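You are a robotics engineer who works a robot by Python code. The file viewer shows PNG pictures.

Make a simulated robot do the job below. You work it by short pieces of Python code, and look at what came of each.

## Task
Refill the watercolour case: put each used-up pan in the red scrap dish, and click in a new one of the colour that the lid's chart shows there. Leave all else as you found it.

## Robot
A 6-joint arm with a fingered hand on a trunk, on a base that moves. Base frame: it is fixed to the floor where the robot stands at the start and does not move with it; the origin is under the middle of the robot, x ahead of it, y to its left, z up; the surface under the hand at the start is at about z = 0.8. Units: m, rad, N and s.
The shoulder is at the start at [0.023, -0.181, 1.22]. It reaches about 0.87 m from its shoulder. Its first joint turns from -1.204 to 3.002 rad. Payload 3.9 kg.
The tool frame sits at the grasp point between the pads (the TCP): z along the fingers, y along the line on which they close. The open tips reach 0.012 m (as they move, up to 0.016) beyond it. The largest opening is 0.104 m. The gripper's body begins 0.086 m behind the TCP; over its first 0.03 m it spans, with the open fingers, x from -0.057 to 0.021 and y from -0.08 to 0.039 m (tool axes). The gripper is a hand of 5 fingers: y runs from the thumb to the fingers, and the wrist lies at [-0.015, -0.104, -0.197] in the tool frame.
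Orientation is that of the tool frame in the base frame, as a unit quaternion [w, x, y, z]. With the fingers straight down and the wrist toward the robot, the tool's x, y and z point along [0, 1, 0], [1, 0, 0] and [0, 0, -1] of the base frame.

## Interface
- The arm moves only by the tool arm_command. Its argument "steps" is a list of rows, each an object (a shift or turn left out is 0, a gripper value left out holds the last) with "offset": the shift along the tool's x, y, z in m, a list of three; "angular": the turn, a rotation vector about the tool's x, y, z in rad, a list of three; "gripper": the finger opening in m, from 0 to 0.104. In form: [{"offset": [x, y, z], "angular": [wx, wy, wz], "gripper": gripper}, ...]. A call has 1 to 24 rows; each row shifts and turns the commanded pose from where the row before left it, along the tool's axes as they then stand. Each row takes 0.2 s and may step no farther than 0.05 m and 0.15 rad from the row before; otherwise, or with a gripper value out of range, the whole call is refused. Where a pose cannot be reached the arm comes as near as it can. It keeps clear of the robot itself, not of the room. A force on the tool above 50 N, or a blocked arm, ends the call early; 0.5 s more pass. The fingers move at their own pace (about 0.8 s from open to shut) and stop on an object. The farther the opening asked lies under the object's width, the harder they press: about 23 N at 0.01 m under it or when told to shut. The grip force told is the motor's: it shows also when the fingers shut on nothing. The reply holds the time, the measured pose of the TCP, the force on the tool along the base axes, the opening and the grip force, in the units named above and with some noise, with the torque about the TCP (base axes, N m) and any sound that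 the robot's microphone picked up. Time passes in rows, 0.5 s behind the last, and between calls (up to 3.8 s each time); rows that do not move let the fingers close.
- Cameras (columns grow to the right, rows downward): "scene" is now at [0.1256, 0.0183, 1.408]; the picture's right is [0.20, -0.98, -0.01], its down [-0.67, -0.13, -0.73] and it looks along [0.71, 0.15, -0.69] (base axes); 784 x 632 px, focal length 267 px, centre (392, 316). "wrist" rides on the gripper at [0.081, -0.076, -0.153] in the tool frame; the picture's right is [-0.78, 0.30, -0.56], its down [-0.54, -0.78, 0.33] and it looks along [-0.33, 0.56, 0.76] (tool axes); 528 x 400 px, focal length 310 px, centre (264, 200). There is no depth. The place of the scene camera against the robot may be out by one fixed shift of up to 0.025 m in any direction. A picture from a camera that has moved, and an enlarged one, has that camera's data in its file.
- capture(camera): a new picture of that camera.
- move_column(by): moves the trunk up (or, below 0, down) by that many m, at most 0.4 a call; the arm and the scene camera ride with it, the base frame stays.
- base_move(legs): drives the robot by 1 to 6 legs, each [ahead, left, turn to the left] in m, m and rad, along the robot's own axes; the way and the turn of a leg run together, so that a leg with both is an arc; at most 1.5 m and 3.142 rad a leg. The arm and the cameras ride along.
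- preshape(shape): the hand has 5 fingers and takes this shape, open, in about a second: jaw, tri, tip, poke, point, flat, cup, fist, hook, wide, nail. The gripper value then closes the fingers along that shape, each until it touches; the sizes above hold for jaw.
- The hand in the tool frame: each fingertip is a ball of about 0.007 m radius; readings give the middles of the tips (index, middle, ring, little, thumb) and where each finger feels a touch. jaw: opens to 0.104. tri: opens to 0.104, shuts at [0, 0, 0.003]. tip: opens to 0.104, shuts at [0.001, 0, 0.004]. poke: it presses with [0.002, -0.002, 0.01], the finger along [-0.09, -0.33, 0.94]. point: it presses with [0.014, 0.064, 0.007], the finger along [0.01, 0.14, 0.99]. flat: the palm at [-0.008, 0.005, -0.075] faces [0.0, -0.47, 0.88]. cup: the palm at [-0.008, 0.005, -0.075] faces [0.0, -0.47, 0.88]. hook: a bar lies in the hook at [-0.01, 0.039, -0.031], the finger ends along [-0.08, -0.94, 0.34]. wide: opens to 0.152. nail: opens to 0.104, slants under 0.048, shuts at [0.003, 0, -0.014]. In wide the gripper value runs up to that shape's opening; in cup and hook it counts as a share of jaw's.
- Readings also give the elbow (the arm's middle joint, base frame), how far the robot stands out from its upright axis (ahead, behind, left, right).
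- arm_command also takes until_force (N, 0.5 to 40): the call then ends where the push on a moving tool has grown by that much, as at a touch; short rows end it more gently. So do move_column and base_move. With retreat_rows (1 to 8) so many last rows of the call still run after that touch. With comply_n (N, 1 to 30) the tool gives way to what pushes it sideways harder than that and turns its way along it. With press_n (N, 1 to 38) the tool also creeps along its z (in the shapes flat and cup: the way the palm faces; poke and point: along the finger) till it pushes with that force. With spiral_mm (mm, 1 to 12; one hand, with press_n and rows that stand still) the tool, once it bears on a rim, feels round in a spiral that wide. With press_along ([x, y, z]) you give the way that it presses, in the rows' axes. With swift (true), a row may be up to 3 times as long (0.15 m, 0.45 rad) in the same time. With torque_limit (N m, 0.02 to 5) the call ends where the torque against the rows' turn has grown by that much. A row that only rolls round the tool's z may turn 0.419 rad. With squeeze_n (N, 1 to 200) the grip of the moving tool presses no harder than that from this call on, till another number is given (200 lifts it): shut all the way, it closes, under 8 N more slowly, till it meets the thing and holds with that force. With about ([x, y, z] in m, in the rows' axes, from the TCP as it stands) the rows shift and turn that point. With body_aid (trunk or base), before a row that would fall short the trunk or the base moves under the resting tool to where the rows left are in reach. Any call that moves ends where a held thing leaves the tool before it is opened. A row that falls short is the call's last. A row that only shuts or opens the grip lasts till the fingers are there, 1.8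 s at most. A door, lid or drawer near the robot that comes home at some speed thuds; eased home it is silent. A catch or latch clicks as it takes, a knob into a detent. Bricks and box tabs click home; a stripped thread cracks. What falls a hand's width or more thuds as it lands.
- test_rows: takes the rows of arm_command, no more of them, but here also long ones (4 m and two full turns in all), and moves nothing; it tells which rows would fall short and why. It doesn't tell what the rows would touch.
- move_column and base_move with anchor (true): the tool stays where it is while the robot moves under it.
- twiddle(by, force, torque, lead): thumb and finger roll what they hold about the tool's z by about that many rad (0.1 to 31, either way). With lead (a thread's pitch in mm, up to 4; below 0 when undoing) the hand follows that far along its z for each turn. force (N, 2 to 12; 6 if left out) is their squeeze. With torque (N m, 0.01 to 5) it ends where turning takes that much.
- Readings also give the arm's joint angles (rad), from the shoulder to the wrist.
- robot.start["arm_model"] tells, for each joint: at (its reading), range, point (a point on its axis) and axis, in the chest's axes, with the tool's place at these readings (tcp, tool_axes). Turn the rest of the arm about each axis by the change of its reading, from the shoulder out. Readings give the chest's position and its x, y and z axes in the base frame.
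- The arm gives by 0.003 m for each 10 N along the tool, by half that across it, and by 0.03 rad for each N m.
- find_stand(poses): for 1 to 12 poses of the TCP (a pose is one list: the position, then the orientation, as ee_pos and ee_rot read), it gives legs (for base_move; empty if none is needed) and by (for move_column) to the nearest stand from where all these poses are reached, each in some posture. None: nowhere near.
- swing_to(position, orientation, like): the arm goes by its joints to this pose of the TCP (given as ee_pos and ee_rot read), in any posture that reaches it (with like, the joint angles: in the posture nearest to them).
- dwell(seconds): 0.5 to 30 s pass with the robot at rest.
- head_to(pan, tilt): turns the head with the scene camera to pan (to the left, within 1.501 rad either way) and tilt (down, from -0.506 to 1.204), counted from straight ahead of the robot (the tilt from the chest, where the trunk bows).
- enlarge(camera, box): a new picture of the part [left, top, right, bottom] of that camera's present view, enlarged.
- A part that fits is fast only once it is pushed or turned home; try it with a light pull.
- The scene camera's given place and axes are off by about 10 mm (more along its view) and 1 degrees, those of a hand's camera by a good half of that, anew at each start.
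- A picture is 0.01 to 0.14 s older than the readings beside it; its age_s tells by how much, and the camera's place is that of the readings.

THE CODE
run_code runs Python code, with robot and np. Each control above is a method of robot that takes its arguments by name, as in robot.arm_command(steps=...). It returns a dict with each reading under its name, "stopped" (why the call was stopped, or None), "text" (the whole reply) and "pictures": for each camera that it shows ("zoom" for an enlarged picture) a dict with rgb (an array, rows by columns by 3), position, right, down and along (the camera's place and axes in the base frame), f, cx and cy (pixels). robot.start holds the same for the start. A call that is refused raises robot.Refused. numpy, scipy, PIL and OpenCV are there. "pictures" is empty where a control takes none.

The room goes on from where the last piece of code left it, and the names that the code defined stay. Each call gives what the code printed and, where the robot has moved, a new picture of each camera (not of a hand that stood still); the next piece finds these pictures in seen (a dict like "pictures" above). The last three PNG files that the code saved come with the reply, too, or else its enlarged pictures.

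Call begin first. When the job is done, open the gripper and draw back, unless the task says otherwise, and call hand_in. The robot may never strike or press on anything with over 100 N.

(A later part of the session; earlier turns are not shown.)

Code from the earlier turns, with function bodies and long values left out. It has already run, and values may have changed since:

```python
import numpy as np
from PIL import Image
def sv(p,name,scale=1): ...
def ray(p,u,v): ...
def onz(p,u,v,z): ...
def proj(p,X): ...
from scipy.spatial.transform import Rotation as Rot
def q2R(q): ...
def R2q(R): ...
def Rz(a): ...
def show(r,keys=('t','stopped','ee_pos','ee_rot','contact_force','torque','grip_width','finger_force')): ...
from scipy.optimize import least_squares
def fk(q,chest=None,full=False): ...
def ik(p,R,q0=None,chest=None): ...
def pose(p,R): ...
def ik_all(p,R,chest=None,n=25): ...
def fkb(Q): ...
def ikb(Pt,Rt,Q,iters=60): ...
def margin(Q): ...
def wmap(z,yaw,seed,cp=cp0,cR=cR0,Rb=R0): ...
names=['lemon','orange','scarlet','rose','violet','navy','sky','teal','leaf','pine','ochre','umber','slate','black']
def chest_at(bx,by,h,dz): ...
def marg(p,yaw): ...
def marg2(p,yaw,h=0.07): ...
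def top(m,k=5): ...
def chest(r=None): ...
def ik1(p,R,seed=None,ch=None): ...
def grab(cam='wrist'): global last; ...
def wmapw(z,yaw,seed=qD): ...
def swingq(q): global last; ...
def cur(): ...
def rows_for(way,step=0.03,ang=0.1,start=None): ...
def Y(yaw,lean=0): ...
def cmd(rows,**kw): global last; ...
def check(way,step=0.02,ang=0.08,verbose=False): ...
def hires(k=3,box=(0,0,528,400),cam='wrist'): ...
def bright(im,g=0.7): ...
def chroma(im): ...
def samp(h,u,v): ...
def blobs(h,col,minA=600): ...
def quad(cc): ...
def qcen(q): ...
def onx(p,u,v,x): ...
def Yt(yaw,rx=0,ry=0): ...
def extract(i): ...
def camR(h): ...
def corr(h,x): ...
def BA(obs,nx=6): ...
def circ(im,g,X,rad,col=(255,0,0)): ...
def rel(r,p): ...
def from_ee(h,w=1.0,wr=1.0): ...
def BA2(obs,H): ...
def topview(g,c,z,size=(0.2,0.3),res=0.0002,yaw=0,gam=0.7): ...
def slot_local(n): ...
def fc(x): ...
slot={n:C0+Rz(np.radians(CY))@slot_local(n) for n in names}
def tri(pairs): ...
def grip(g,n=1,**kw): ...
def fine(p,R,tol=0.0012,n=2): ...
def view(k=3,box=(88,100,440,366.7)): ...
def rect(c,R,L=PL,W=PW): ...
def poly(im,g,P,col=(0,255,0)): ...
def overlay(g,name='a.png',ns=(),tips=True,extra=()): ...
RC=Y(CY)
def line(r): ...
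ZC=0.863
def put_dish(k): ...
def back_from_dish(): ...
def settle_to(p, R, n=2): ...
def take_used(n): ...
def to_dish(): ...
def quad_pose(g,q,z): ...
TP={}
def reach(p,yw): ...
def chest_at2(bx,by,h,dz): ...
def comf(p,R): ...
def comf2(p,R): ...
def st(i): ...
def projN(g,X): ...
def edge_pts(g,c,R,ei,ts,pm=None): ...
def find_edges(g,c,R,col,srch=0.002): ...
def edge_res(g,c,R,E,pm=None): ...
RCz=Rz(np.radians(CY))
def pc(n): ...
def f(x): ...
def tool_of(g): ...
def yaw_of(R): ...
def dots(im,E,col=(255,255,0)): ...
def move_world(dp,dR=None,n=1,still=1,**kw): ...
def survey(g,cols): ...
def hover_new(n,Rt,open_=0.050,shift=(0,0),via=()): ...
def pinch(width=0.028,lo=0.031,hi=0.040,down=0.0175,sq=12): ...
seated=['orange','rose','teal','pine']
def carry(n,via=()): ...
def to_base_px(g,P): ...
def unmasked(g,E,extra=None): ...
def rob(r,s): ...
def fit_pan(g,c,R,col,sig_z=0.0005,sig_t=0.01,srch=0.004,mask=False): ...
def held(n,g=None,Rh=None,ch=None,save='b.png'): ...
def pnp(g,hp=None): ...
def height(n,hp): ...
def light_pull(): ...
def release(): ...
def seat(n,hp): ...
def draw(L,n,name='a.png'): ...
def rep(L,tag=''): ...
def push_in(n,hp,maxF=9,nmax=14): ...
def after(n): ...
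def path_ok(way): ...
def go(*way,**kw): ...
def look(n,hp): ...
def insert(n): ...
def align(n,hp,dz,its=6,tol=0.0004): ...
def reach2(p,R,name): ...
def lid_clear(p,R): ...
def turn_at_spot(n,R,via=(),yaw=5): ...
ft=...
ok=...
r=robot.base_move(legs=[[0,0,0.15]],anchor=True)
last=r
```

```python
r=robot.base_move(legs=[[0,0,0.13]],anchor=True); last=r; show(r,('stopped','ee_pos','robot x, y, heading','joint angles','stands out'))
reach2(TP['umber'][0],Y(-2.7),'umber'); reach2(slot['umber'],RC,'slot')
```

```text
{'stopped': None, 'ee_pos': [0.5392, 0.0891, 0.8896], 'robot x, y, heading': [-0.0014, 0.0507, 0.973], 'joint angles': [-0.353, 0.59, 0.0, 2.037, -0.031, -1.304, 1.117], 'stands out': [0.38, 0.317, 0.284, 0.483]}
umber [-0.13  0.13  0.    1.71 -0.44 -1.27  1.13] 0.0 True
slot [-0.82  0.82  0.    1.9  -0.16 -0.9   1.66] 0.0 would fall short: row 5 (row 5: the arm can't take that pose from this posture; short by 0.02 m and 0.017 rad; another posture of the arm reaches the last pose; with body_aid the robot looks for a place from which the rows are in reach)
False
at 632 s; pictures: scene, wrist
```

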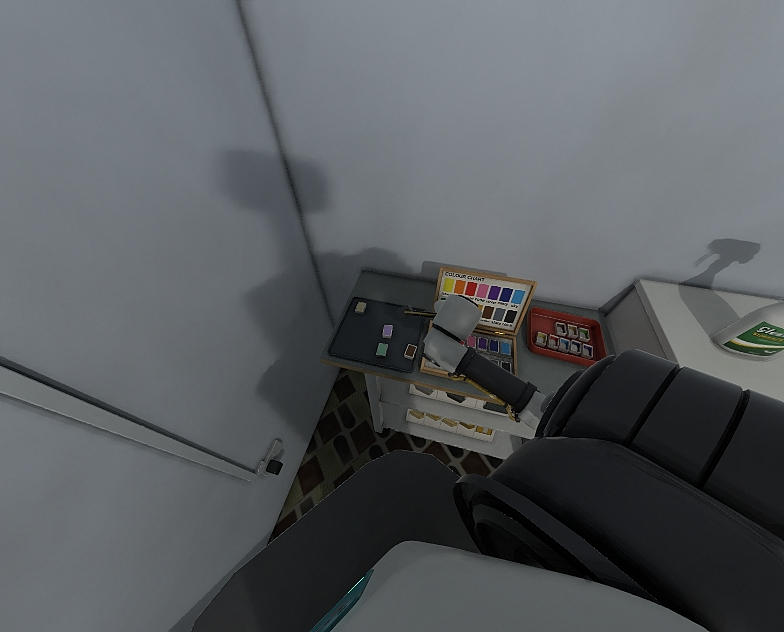

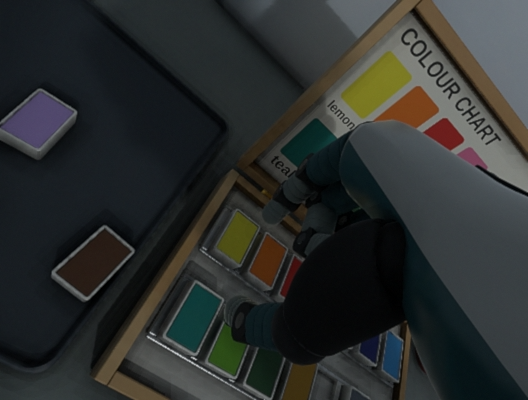

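```python
ft=hover_new('umber',Y(-2.7),0.048)
ok=ft is not None and pinch(); print(ok)
if ok:
    hp=held('umber')
    go(((0.535,0.08,0.885),Y(6)))
    r=robot.base_move(legs=[[0,0,-0.27]],anchor=True); last=r; show(r,('stopped','ee_pos','robot x, y, heading','joint angles','grip_width'))
    reach2(slot['umber'],RC,'slot')
```

```text
umber pan [0.5023 0.1526 0.8165] -2.4 87 0.15 corr [ 0.3 -0.  -2.4] [0.3 0.1 0.2]
umber pan [0.5033 0.1534 0.8161] -2.4 87 0.2 corr [-0.3  0.1  0.2] [-0.3 -0.1  0.1]
636.9 [0.5034, 0.1519, 0.8173] F [-0.4, -0.1, -0.4] w 0.0474 0.1 []
638.6 [0.5034, 0.152, 0.8173] F [-0.03, -0.14, 0.07] w 0.0354 11.6 ['touch: [[0.0006, 0.0192, 0.0046], -, -, -, [-0.0001, -0.0209, 0.0031]]']
640.4 [0.5032, 0.1532, 0.8617] F [0.0, -0.5, -0.7] w 0.0354 12.2 ['touch: [[0.0008, 0.0187, 0.0046], -, -, -, [-0.0006, -0.021, 0.0031]]']
True
held umber [-0.61  0.01  2.  ] rot about tool [-0.7  0.5 -1.3] [17, 3, 27, 26] 0.39
{'stopped': None, 'ee_pos': [0.5361, 0.0818, 0.885], 'robot x, y, heading': [0.0026, 0.0437, 0.706], 'joint angles': [-0.003, 0.127, 0.0, 1.852, -0.25, -1.323, 0.628], 'grip_width': 0.0348}
slot [-0.36  0.45  0.    1.83 -0.08 -1.01  0.93] 0.0 True
at 644 s; pictures: scene, wrist, a.png, b.png
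```

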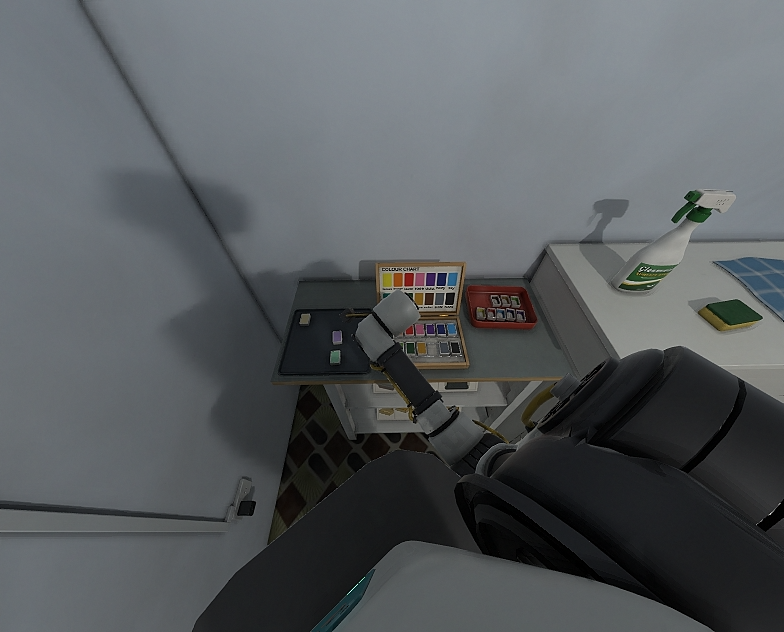

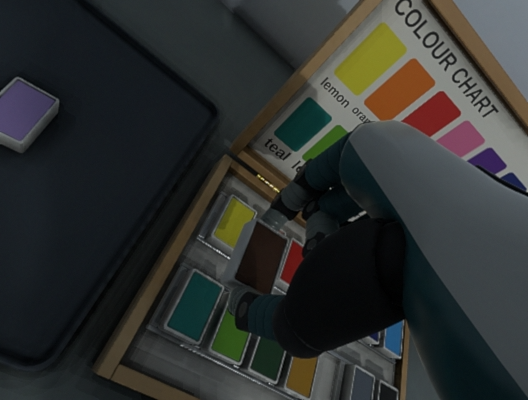

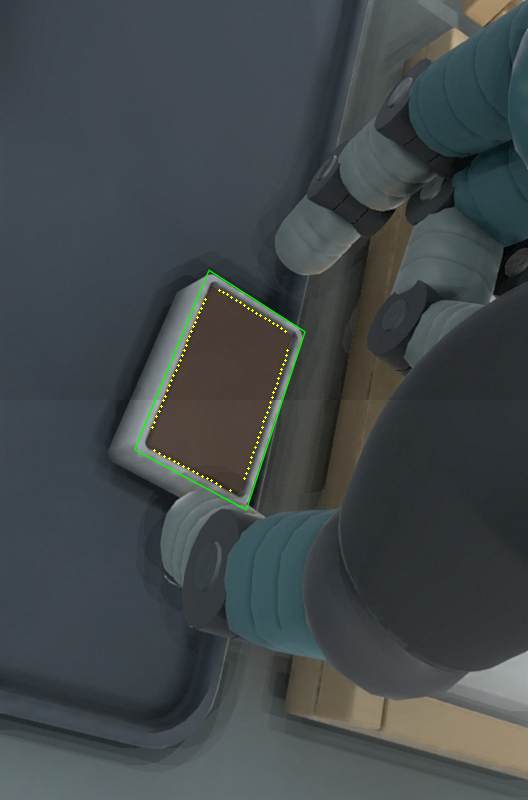

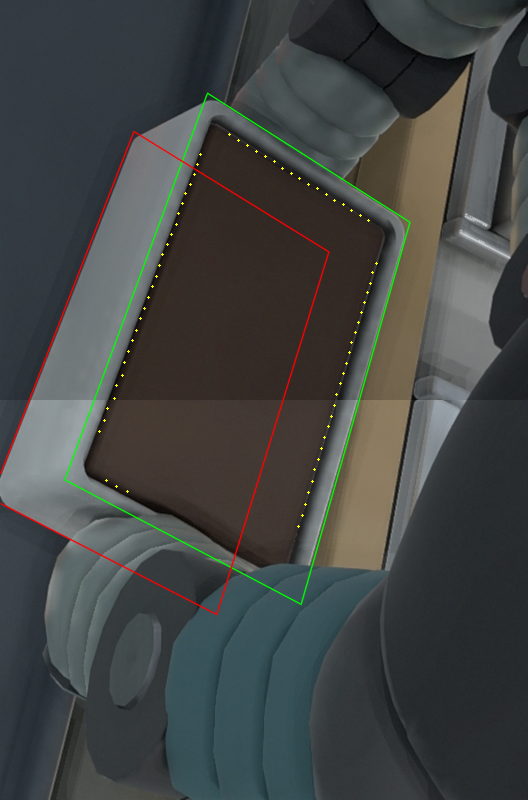

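```python
carry('umber'); ok=insert('umber')
```

```text
off by [-3.  -0.4 -0.3] mm [-0.   0.2  0.3]
646.4 [0.518, -0.0438, 0.8496] F [0.7, 0.6, 0.9] w 0.0344 12.0 ['touch: [[0.0001, 0.0178, 0.0038], -, -, -, [-0.0009, -0.0209, 0.0032]]']
held umber [-1.9  -0.04  1.81] rot about tool [-1.2 -0.8 -1.4] [17, 2, 27, 26] 0.41
   align bottom [ 1.41 -1.73 19.87] rot [-0.9 -1.3  0.9]
   align bottom [-0.03 -0.19 17.08] rot [-0.3 -0.8  0.5]
   align bottom [-0.02 -0.13 17.11] rot [-0.2 -0.8  0.5]
   align bottom [0.73 1.14 5.51] rot [ 0.1 -0.2 -0.6]
   align bottom [-0.    1.39  5.42] rot [ 0.3 -0.2 -1.4]
   align bottom [0.21 0.15 6.13] rot [ 0.3 -0.4 -0.7]
650.5 [0.5186, -0.0421, 0.8345] F [0.14, 0.18, -0.07] w 0.0344 11.7 ['touch: [[-0.0002, 0.0204, 0.0038], -, -, -, [-0.0002, -0.0197, 0.0029]]']
   push bottom [0.32 0.93 4.47] rot [ 0.2 -0.1 -0.5]
651.6 [0.5176, -0.044, 0.8331] F [0.11, 0.28, -0.46] w 0.0342 12.2 ['touch: [[0.0006, 0.02, 0.0035], -, -, -, [-0.0008, -0.0187, 0.0022]]']
   push bottom [ 0.68 -0.16  3.69] rot [0.6 1.8 2.8]
652.5 [0.5173, -0.0428, 0.833] F [0.14, -0.09, -0.09] w 0.0342 11.5 ['touch: [[0.0001, 0.0204, 0.0037], -, -, -, [0.0, -0.0195, 0.0018]]']
   push bottom [-0.19 -0.19  2.49] rot [0.5 1.7 0.2]
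653.4 [0.5167, -0.0436, 0.8322] F [-0.37, -0.85, 0.47] w 0.0342 12.3 ['touch: [[-0.0007, 0.0204, 0.0033], -, -, -, [0.0001, -0.0202, 0.0018]]']
   push bottom [-0.06  0.23  2.27] rot [ 0.3  1.6 -0. ]
654.3 [0.5161, -0.0426, 0.8303] F [-0.12, 0.1, 0.01] w 0.0342 12.4 ['touch: [[0.0004, 0.0213, 0.004], -, -, -, [0.0007, -0.0203, 0.002]]']
   push bottom [0.1  0.02 0.9 ] rot [0.1 1.7 0. ]
655.2 [0.5163, -0.0427, 0.8301] F [-0.12, -0.04, 0.23] w 0.0342 11.4 ['touch: [[0.0001, 0.0209, 0.0042], -, -, -, [-0.0001, -0.0199, 0.0023]]']
   push bottom [0.33 0.02 0.67] rot [0.4 1.6 0. ]
656.1 [0.518, -0.0426, 0.8295] F [0.01, -0.71, 2.46] w 0.0342 12.2 ['touch: [[0.0, 0.0217, 0.0047], -, -, -, [-0.001, -0.0204, 0.0018]]']
   push bottom [ 0.58 -0.18 -0.39] rot [-0.3  1.6 -0.5]
657.0 [0.5179, -0.0426, 0.8293] F [0.82, -0.49, 3.74] w 0.0343 12.2 ['touch: [[-0.0006, 0.0206, 0.0054], -, -, -, [0.0, -0.0204, 0.0023]]']
   push bottom [ 0.65 -0.24 -0.65] rot [-0.4  1.  -0.4]
658.0 [0.5178, -0.0426, 0.8292] F [0.51, -0.44, 3.97] w 0.0342 12.3 ['touch: [[0.0002, 0.0206, 0.005], -, -, -, [0.0003, -0.0203, 0.002]]']
   push bottom [ 0.59 -0.23 -0.63] rot [-0.4  1.2 -0.6]
658.9 [0.5178, -0.0425, 0.829] F [0.68, -0.96, 7.25] w 0.0337 11.6 ['touch: [[0.0002, 0.0213, 0.0069], -, -, -, [-0.0001, -0.02, 0.0031]]', 'heard: snap']
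snap True
   end bottom [ 0.5  -0.51 -0.96] rot [-0.4  0.1 -0.3]
660.0 [0.5177, -0.0426, 0.8294] F [1.34, -0.19, 3.12] w 0.0335 12.2 ['touch: [[0.0001, 0.0207, 0.0057], -, -, -, [0.0002, -0.0211, 0.0036]]']
661.1 [0.5157, -0.0442, 0.8291] F [2.61, -0.17, 0.49] w 0.0328 11.4 ['touch: [[0.0002, 0.0206, 0.0051], -, -, -, [0.0001, -0.0192, 0.0027]]']
662.2 [0.5157, -0.0442, 0.8293] F [2.96, 0.27, -0.96] w 0.0328 10.8 ['touch: [[-0.0001, 0.0218, 0.0053], -, -, -, [-0.0005, -0.0192, 0.0028]]']
663.3 [0.5157, -0.0441, 0.8291] F [2.74, 0.3, -1.84] w 0.0337 11.7 ['touch: [[-0.0001, 0.0211, 0.0055], -, -, -, [-0.0002, -0.019, 0.0019]]']
664.0 [0.5157, -0.0441, 0.8291] F [3.09, 0.95, -1.96] w 0.0337 11.7 ['touch: [[0.0005, 0.0212, 0.0051], -, -, -, [-0.0005, -0.0187, 0.0021]]']
holds True
665.6 [0.5153, -0.044, 0.8294] F [0.85, 0.28, -0.18] w 0.0475 0.1 []
667.4 [0.5156, -0.0436, 0.8634] F [-0.3, 0.2, 0.0] w 0.0475 0.0 []
seated umber [ 0.12 -0.32 -0.42] [ 0.6 -0.5 -0.1]
at 667 s; pictures: scene, wrist, a.png, b.png
```

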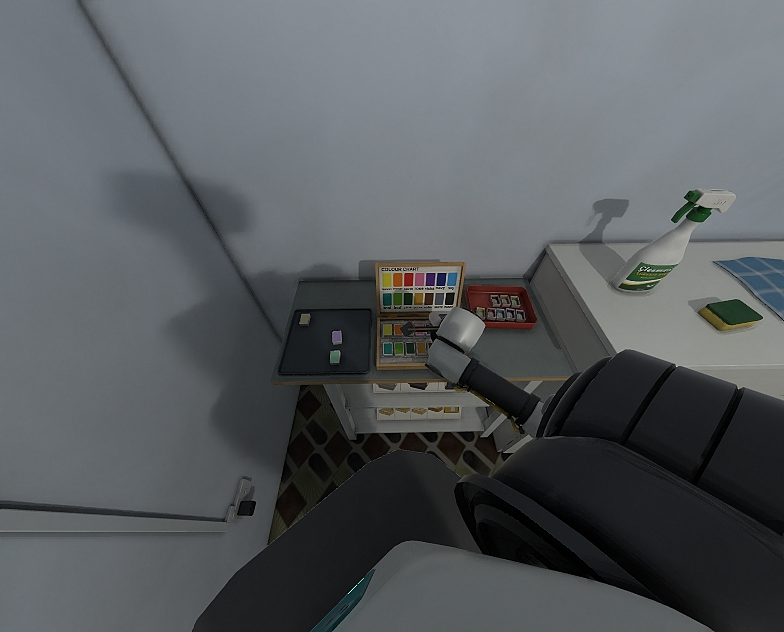

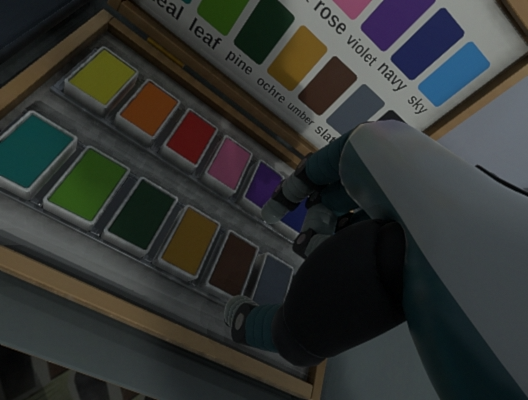

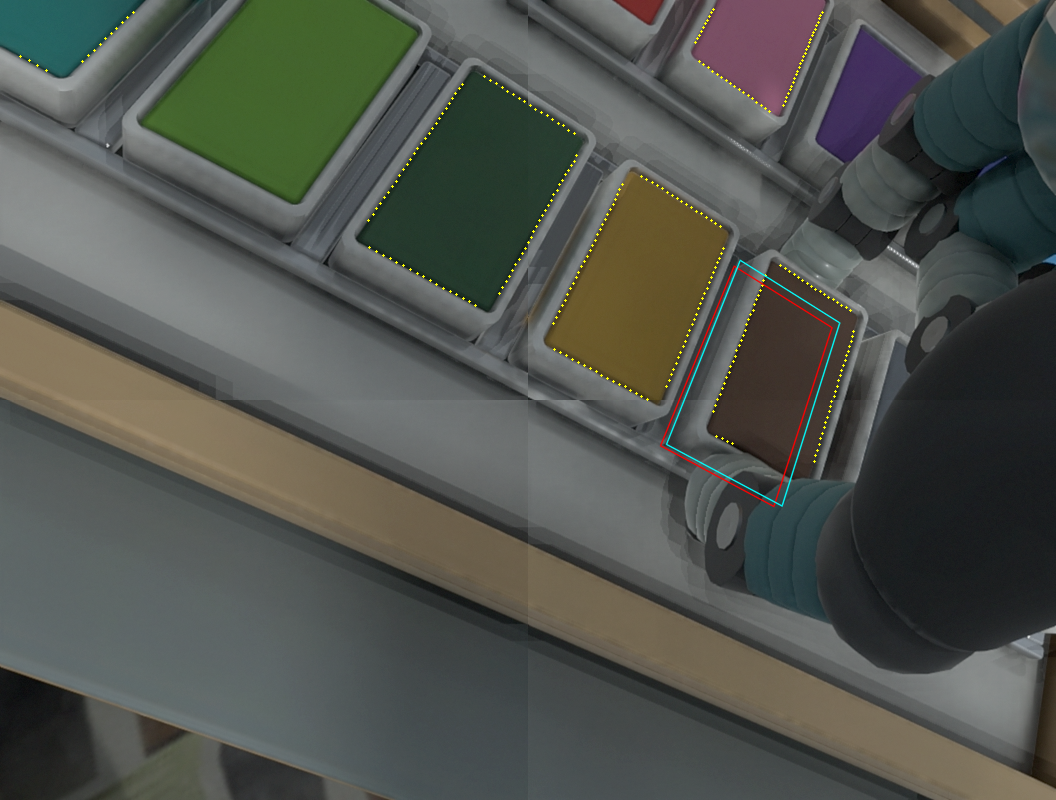

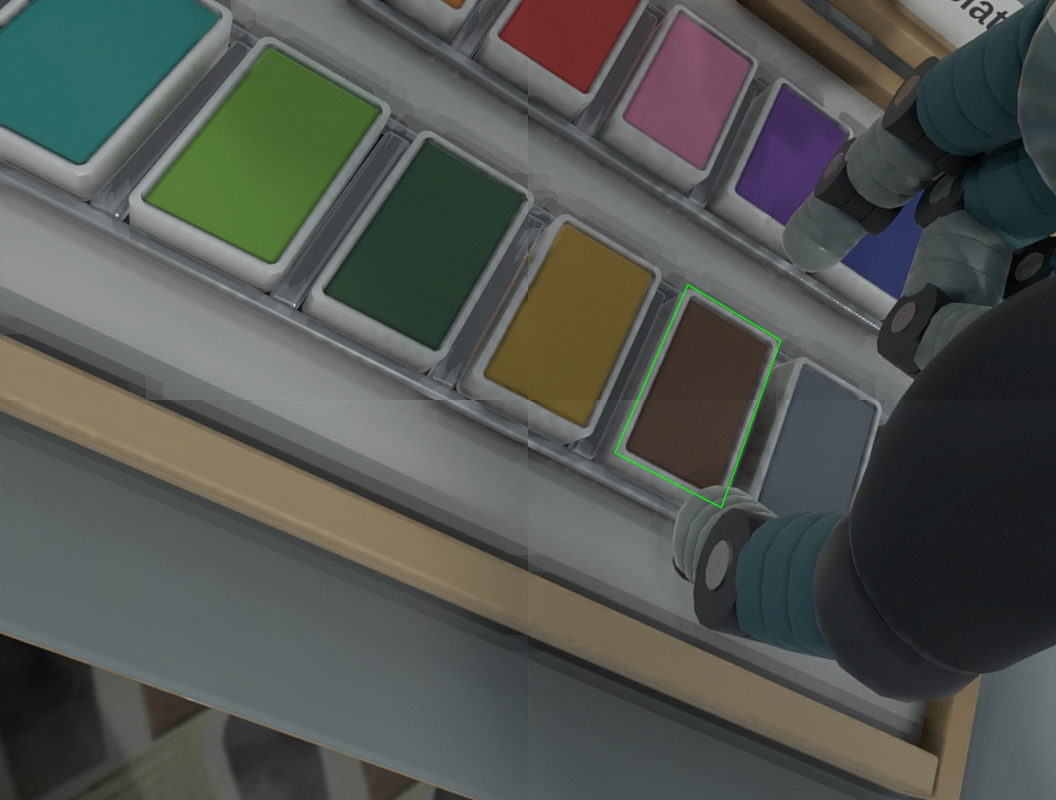

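```python
seated=['orange','rose','teal','pine']
V=[]
for p,R in [((0.52,-0.06,0.92),Y(0)),((0.53,-0.05,0.90),Y(-25)),((0.53,-0.03,0.93),Y(40)),((0.53,0.0,0.93),Yt(10,-5,-20))]:
    try: go((p,R))
    except RuntimeError: continue
    last=robot.dwell(seconds=0.5)
    g,Es=pnp(view(3,(0,0,352,400))); V.append(g)
for n in names[:12]:
    ds=[(g,unmasked(g,find_edges(g,pc(n),RCz,n,0.0015))) for g in V]; ds=[d for d in ds if len(d[1])>30]
    f=lambda x: np.concatenate([rob(edge_res(g,pc(n)+RCz@x[:3],RCz@Rot.from_rotvec(x[3:]).as_matrix(),E),1.0) for g,E in ds])
    s=least_squares(f,np.zeros(6),x_scale=0.001); print('%-8s'%n,len(ds),(s.x[:3]*1000).round(2),np.degrees(s.x[3:]).round(1))
Image.fromarray(bright(V[0]['rgb'])).save('a.png')
```

```text
off by [ 1.6 -1.9  0.4] mm [-0.6  0.2  0. ]
  pnp {'orange': 88, 'rose': 88, 'teal': 20, 'pine': 88} [-2.7 -0.4  1.2  0.2 -0.8 -0.1] 0.23
  off by [-0.6  2.7  1.3] mm [ 0.4  0.1 -0.3]
  pnp {'orange': 88, 'rose': 88, 'pine': 88} [-0.5 -0.1 -0.3  0.1  0.3  0.8] 0.3
would fall short: row 12 (row 12: the arm can't take that pose from this posture; short by 0.002 m and 0.052 rad; another posture of the arm reaches the last pose; with body_aid the robot looks for a place from which the rows are in reach)
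  off by [ 0.1 -1.3 -1.7] mm [0.  0.1 0. ]
  pnp {'orange': 88, 'rose': 88, 'teal': 75, 'pine': 88} [-0.6  0.5 -0.8 -1.  -0.6 -0.4] 0.28
lemon    2 [ 0.   -0.03 -0.02] [ 0.3 -0.1  0.1]
orange   3 [-0.03 -0.01  0.02] [-0.2 -0.3  0.1]
scarlet  3 [-0.05  0.04  0.07] [-0.2 -0.3  0.2]
rose     3 [-0.12  0.12  0.19] [-0.9 -0.3  0.1]
violet   3 [-0.13 -0.05  0.21] [ 0.2  0.2 -1.2]
navy     3 [-0.2  -0.05  0.31] [ 0.5  0.3 -0.4]
sky      3 [-0.21  0.31  0.31] [-0.2 -0.1  0.1]
teal     1 [-0.15  0.04  0.53] [-0.1 -0.1  0.1]
leaf     3 [ 0.02 -0.03  0.04] [-0.1 -0.2  1.3]
pine     3 [ 0.03 -0.01 -0.05] [0.1 0.3 0.1]
ochre    3 [0.02 0.06 0.06] [-0.2 -0.1  0.4]
umber    3 [ 0.05 -0.18 -0.02] [ 0.8  0.3 -0.4]
at 674 s; pictures: scene, wrist, a.png
```

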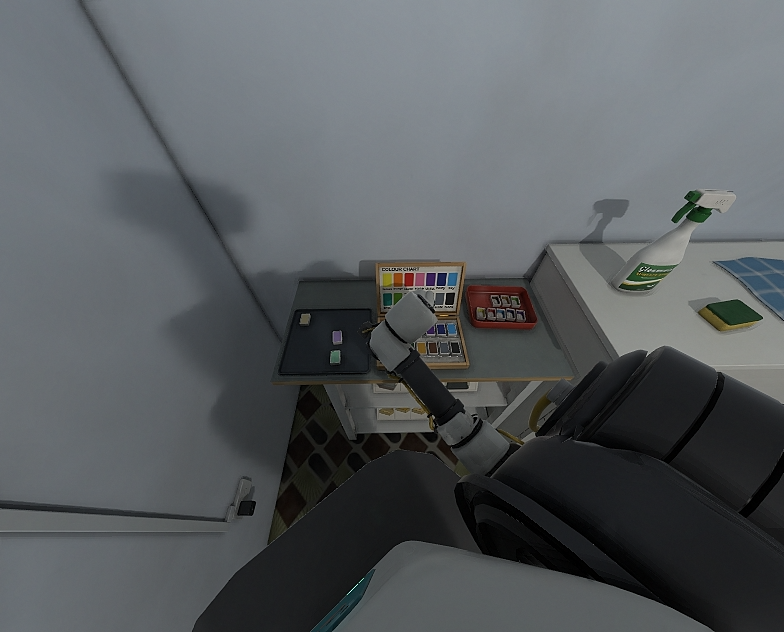

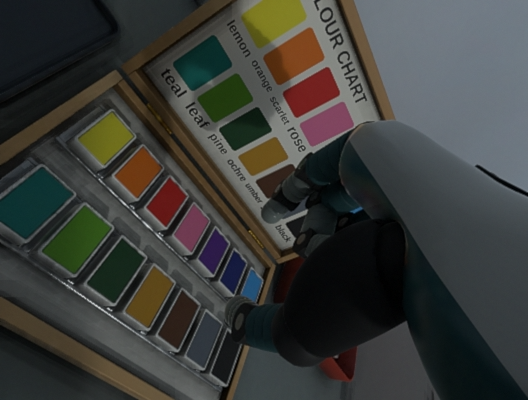

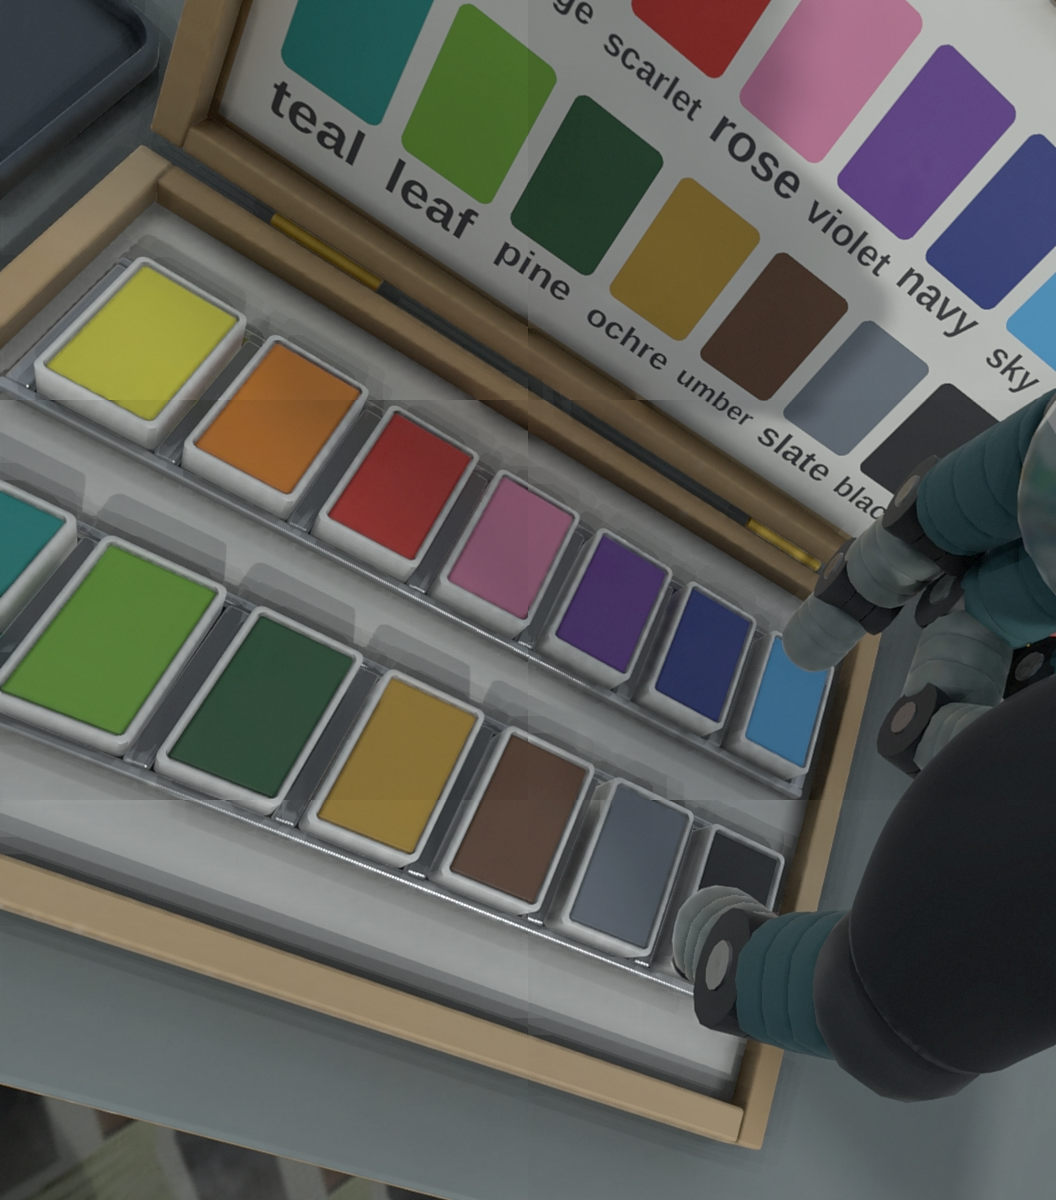

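```python
for tgt,yw in [((0.52,0.26,1.06),55),((0.53,0.22,1.03),50),((0.52,0.2,0.99),45)]:
    way=[((0.53,0.1,0.97),Y(25)),(tgt,Y(yw))]
    if path_ok(way): go(*way); break
grip(0.10); last=robot.dwell(seconds=2); show(last)
r=robot.enlarge(camera='scene',box=[372,255,545,385]); sv(r['pictures']['zoom'],'a.png')
g=view(2,(0,0,528,400)); s=survey(g,['lilac','mint']); Image.fromarray(bright(g['rgb'])).save('b.png')
```

```text
off by [0.1 2.9 1.2] mm [-0.3 -0.1 -0. ]
{'t': 684.3, 'stopped': None, 'ee_pos': [0.5215, 0.2623, 1.0601], 'ee_rot': [0.002, 0.301, 0.954, -0.002], 'contact_force': [-0.6, 0.3, -0.2], 'torque': [0.0, 0.02, -0.03], 'grip_width': 0.0941, 'finger_force': 0.1}
lilac [0.5512 0.2403 0.817 ] 11.2 was [0.5508 0.2374 0.8182] 10.9
mint [0.4819 0.2334 0.817 ] 7.0 was [0.4811 0.2326 0.8182] 7.0
at 684 s; pictures: scene, wrist, a.png, b.png
```

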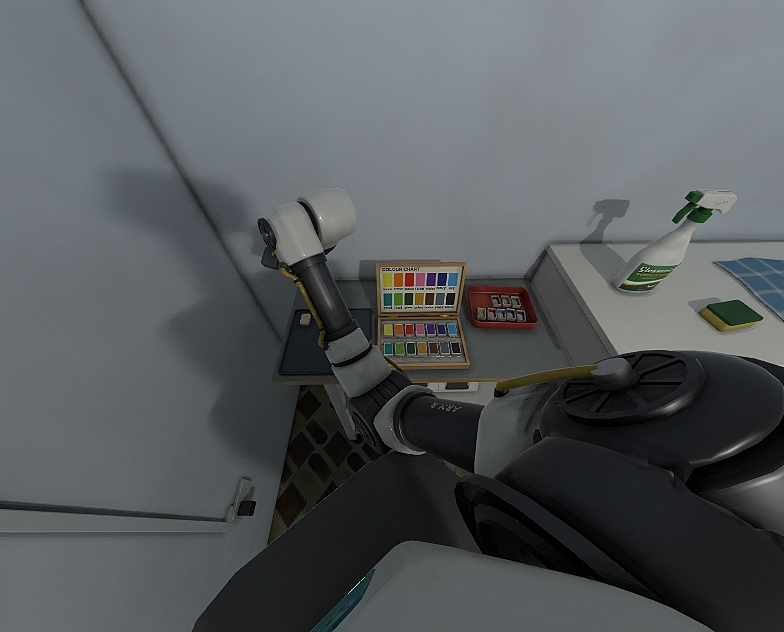

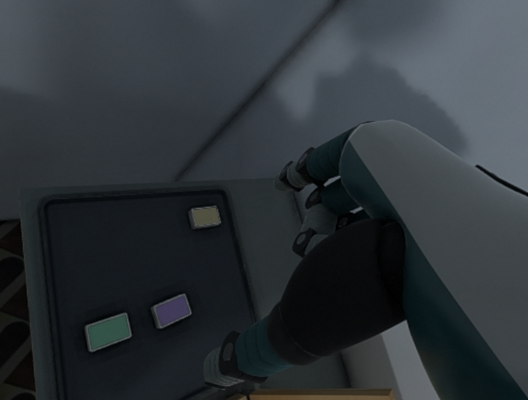

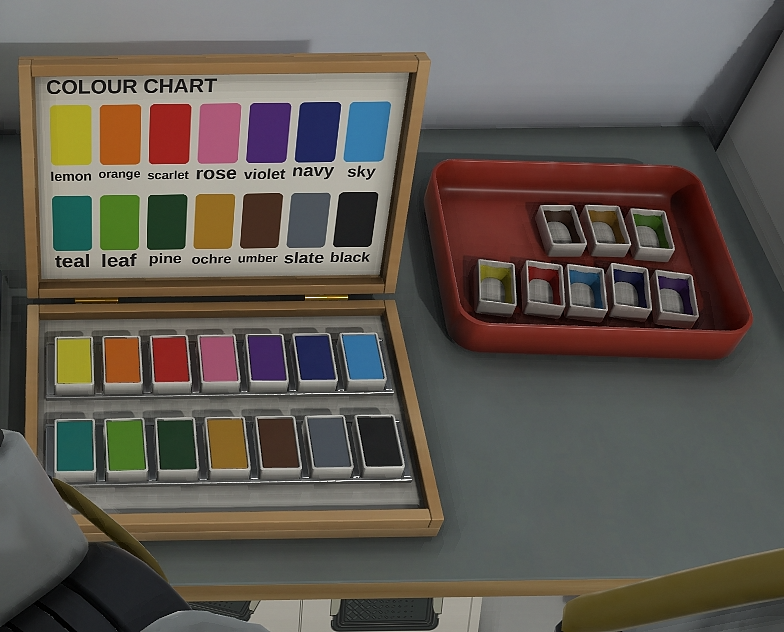

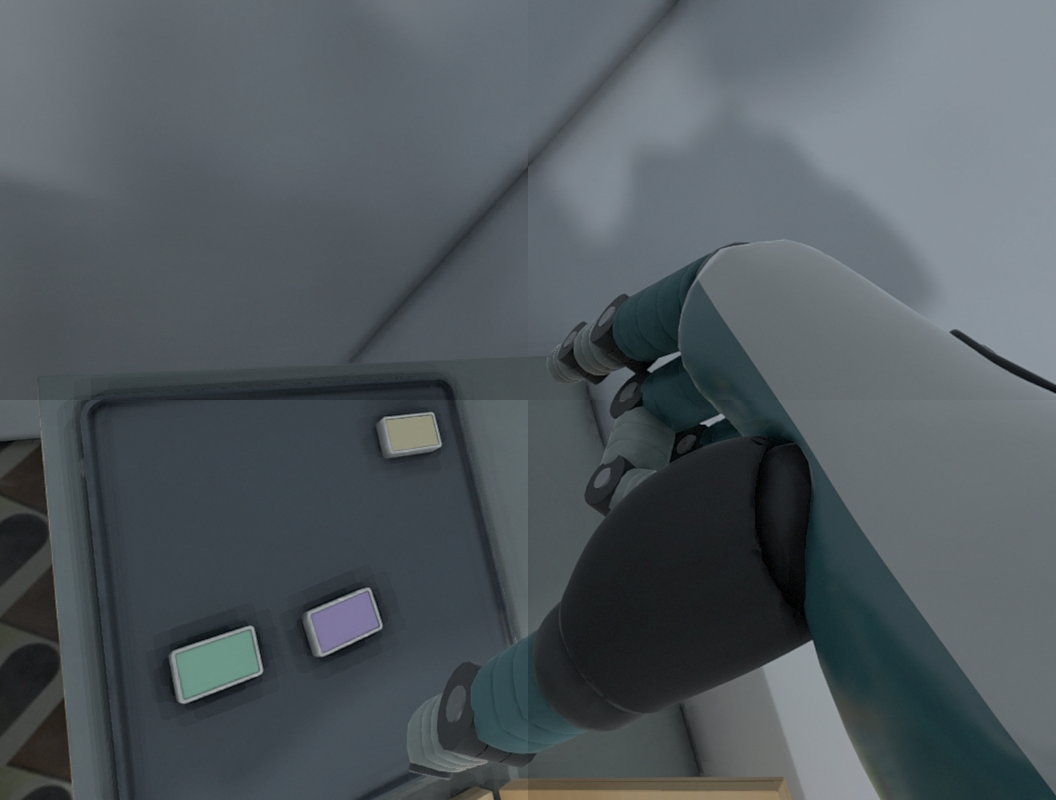

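Request:
hand_in()

```text
Handed in.
```

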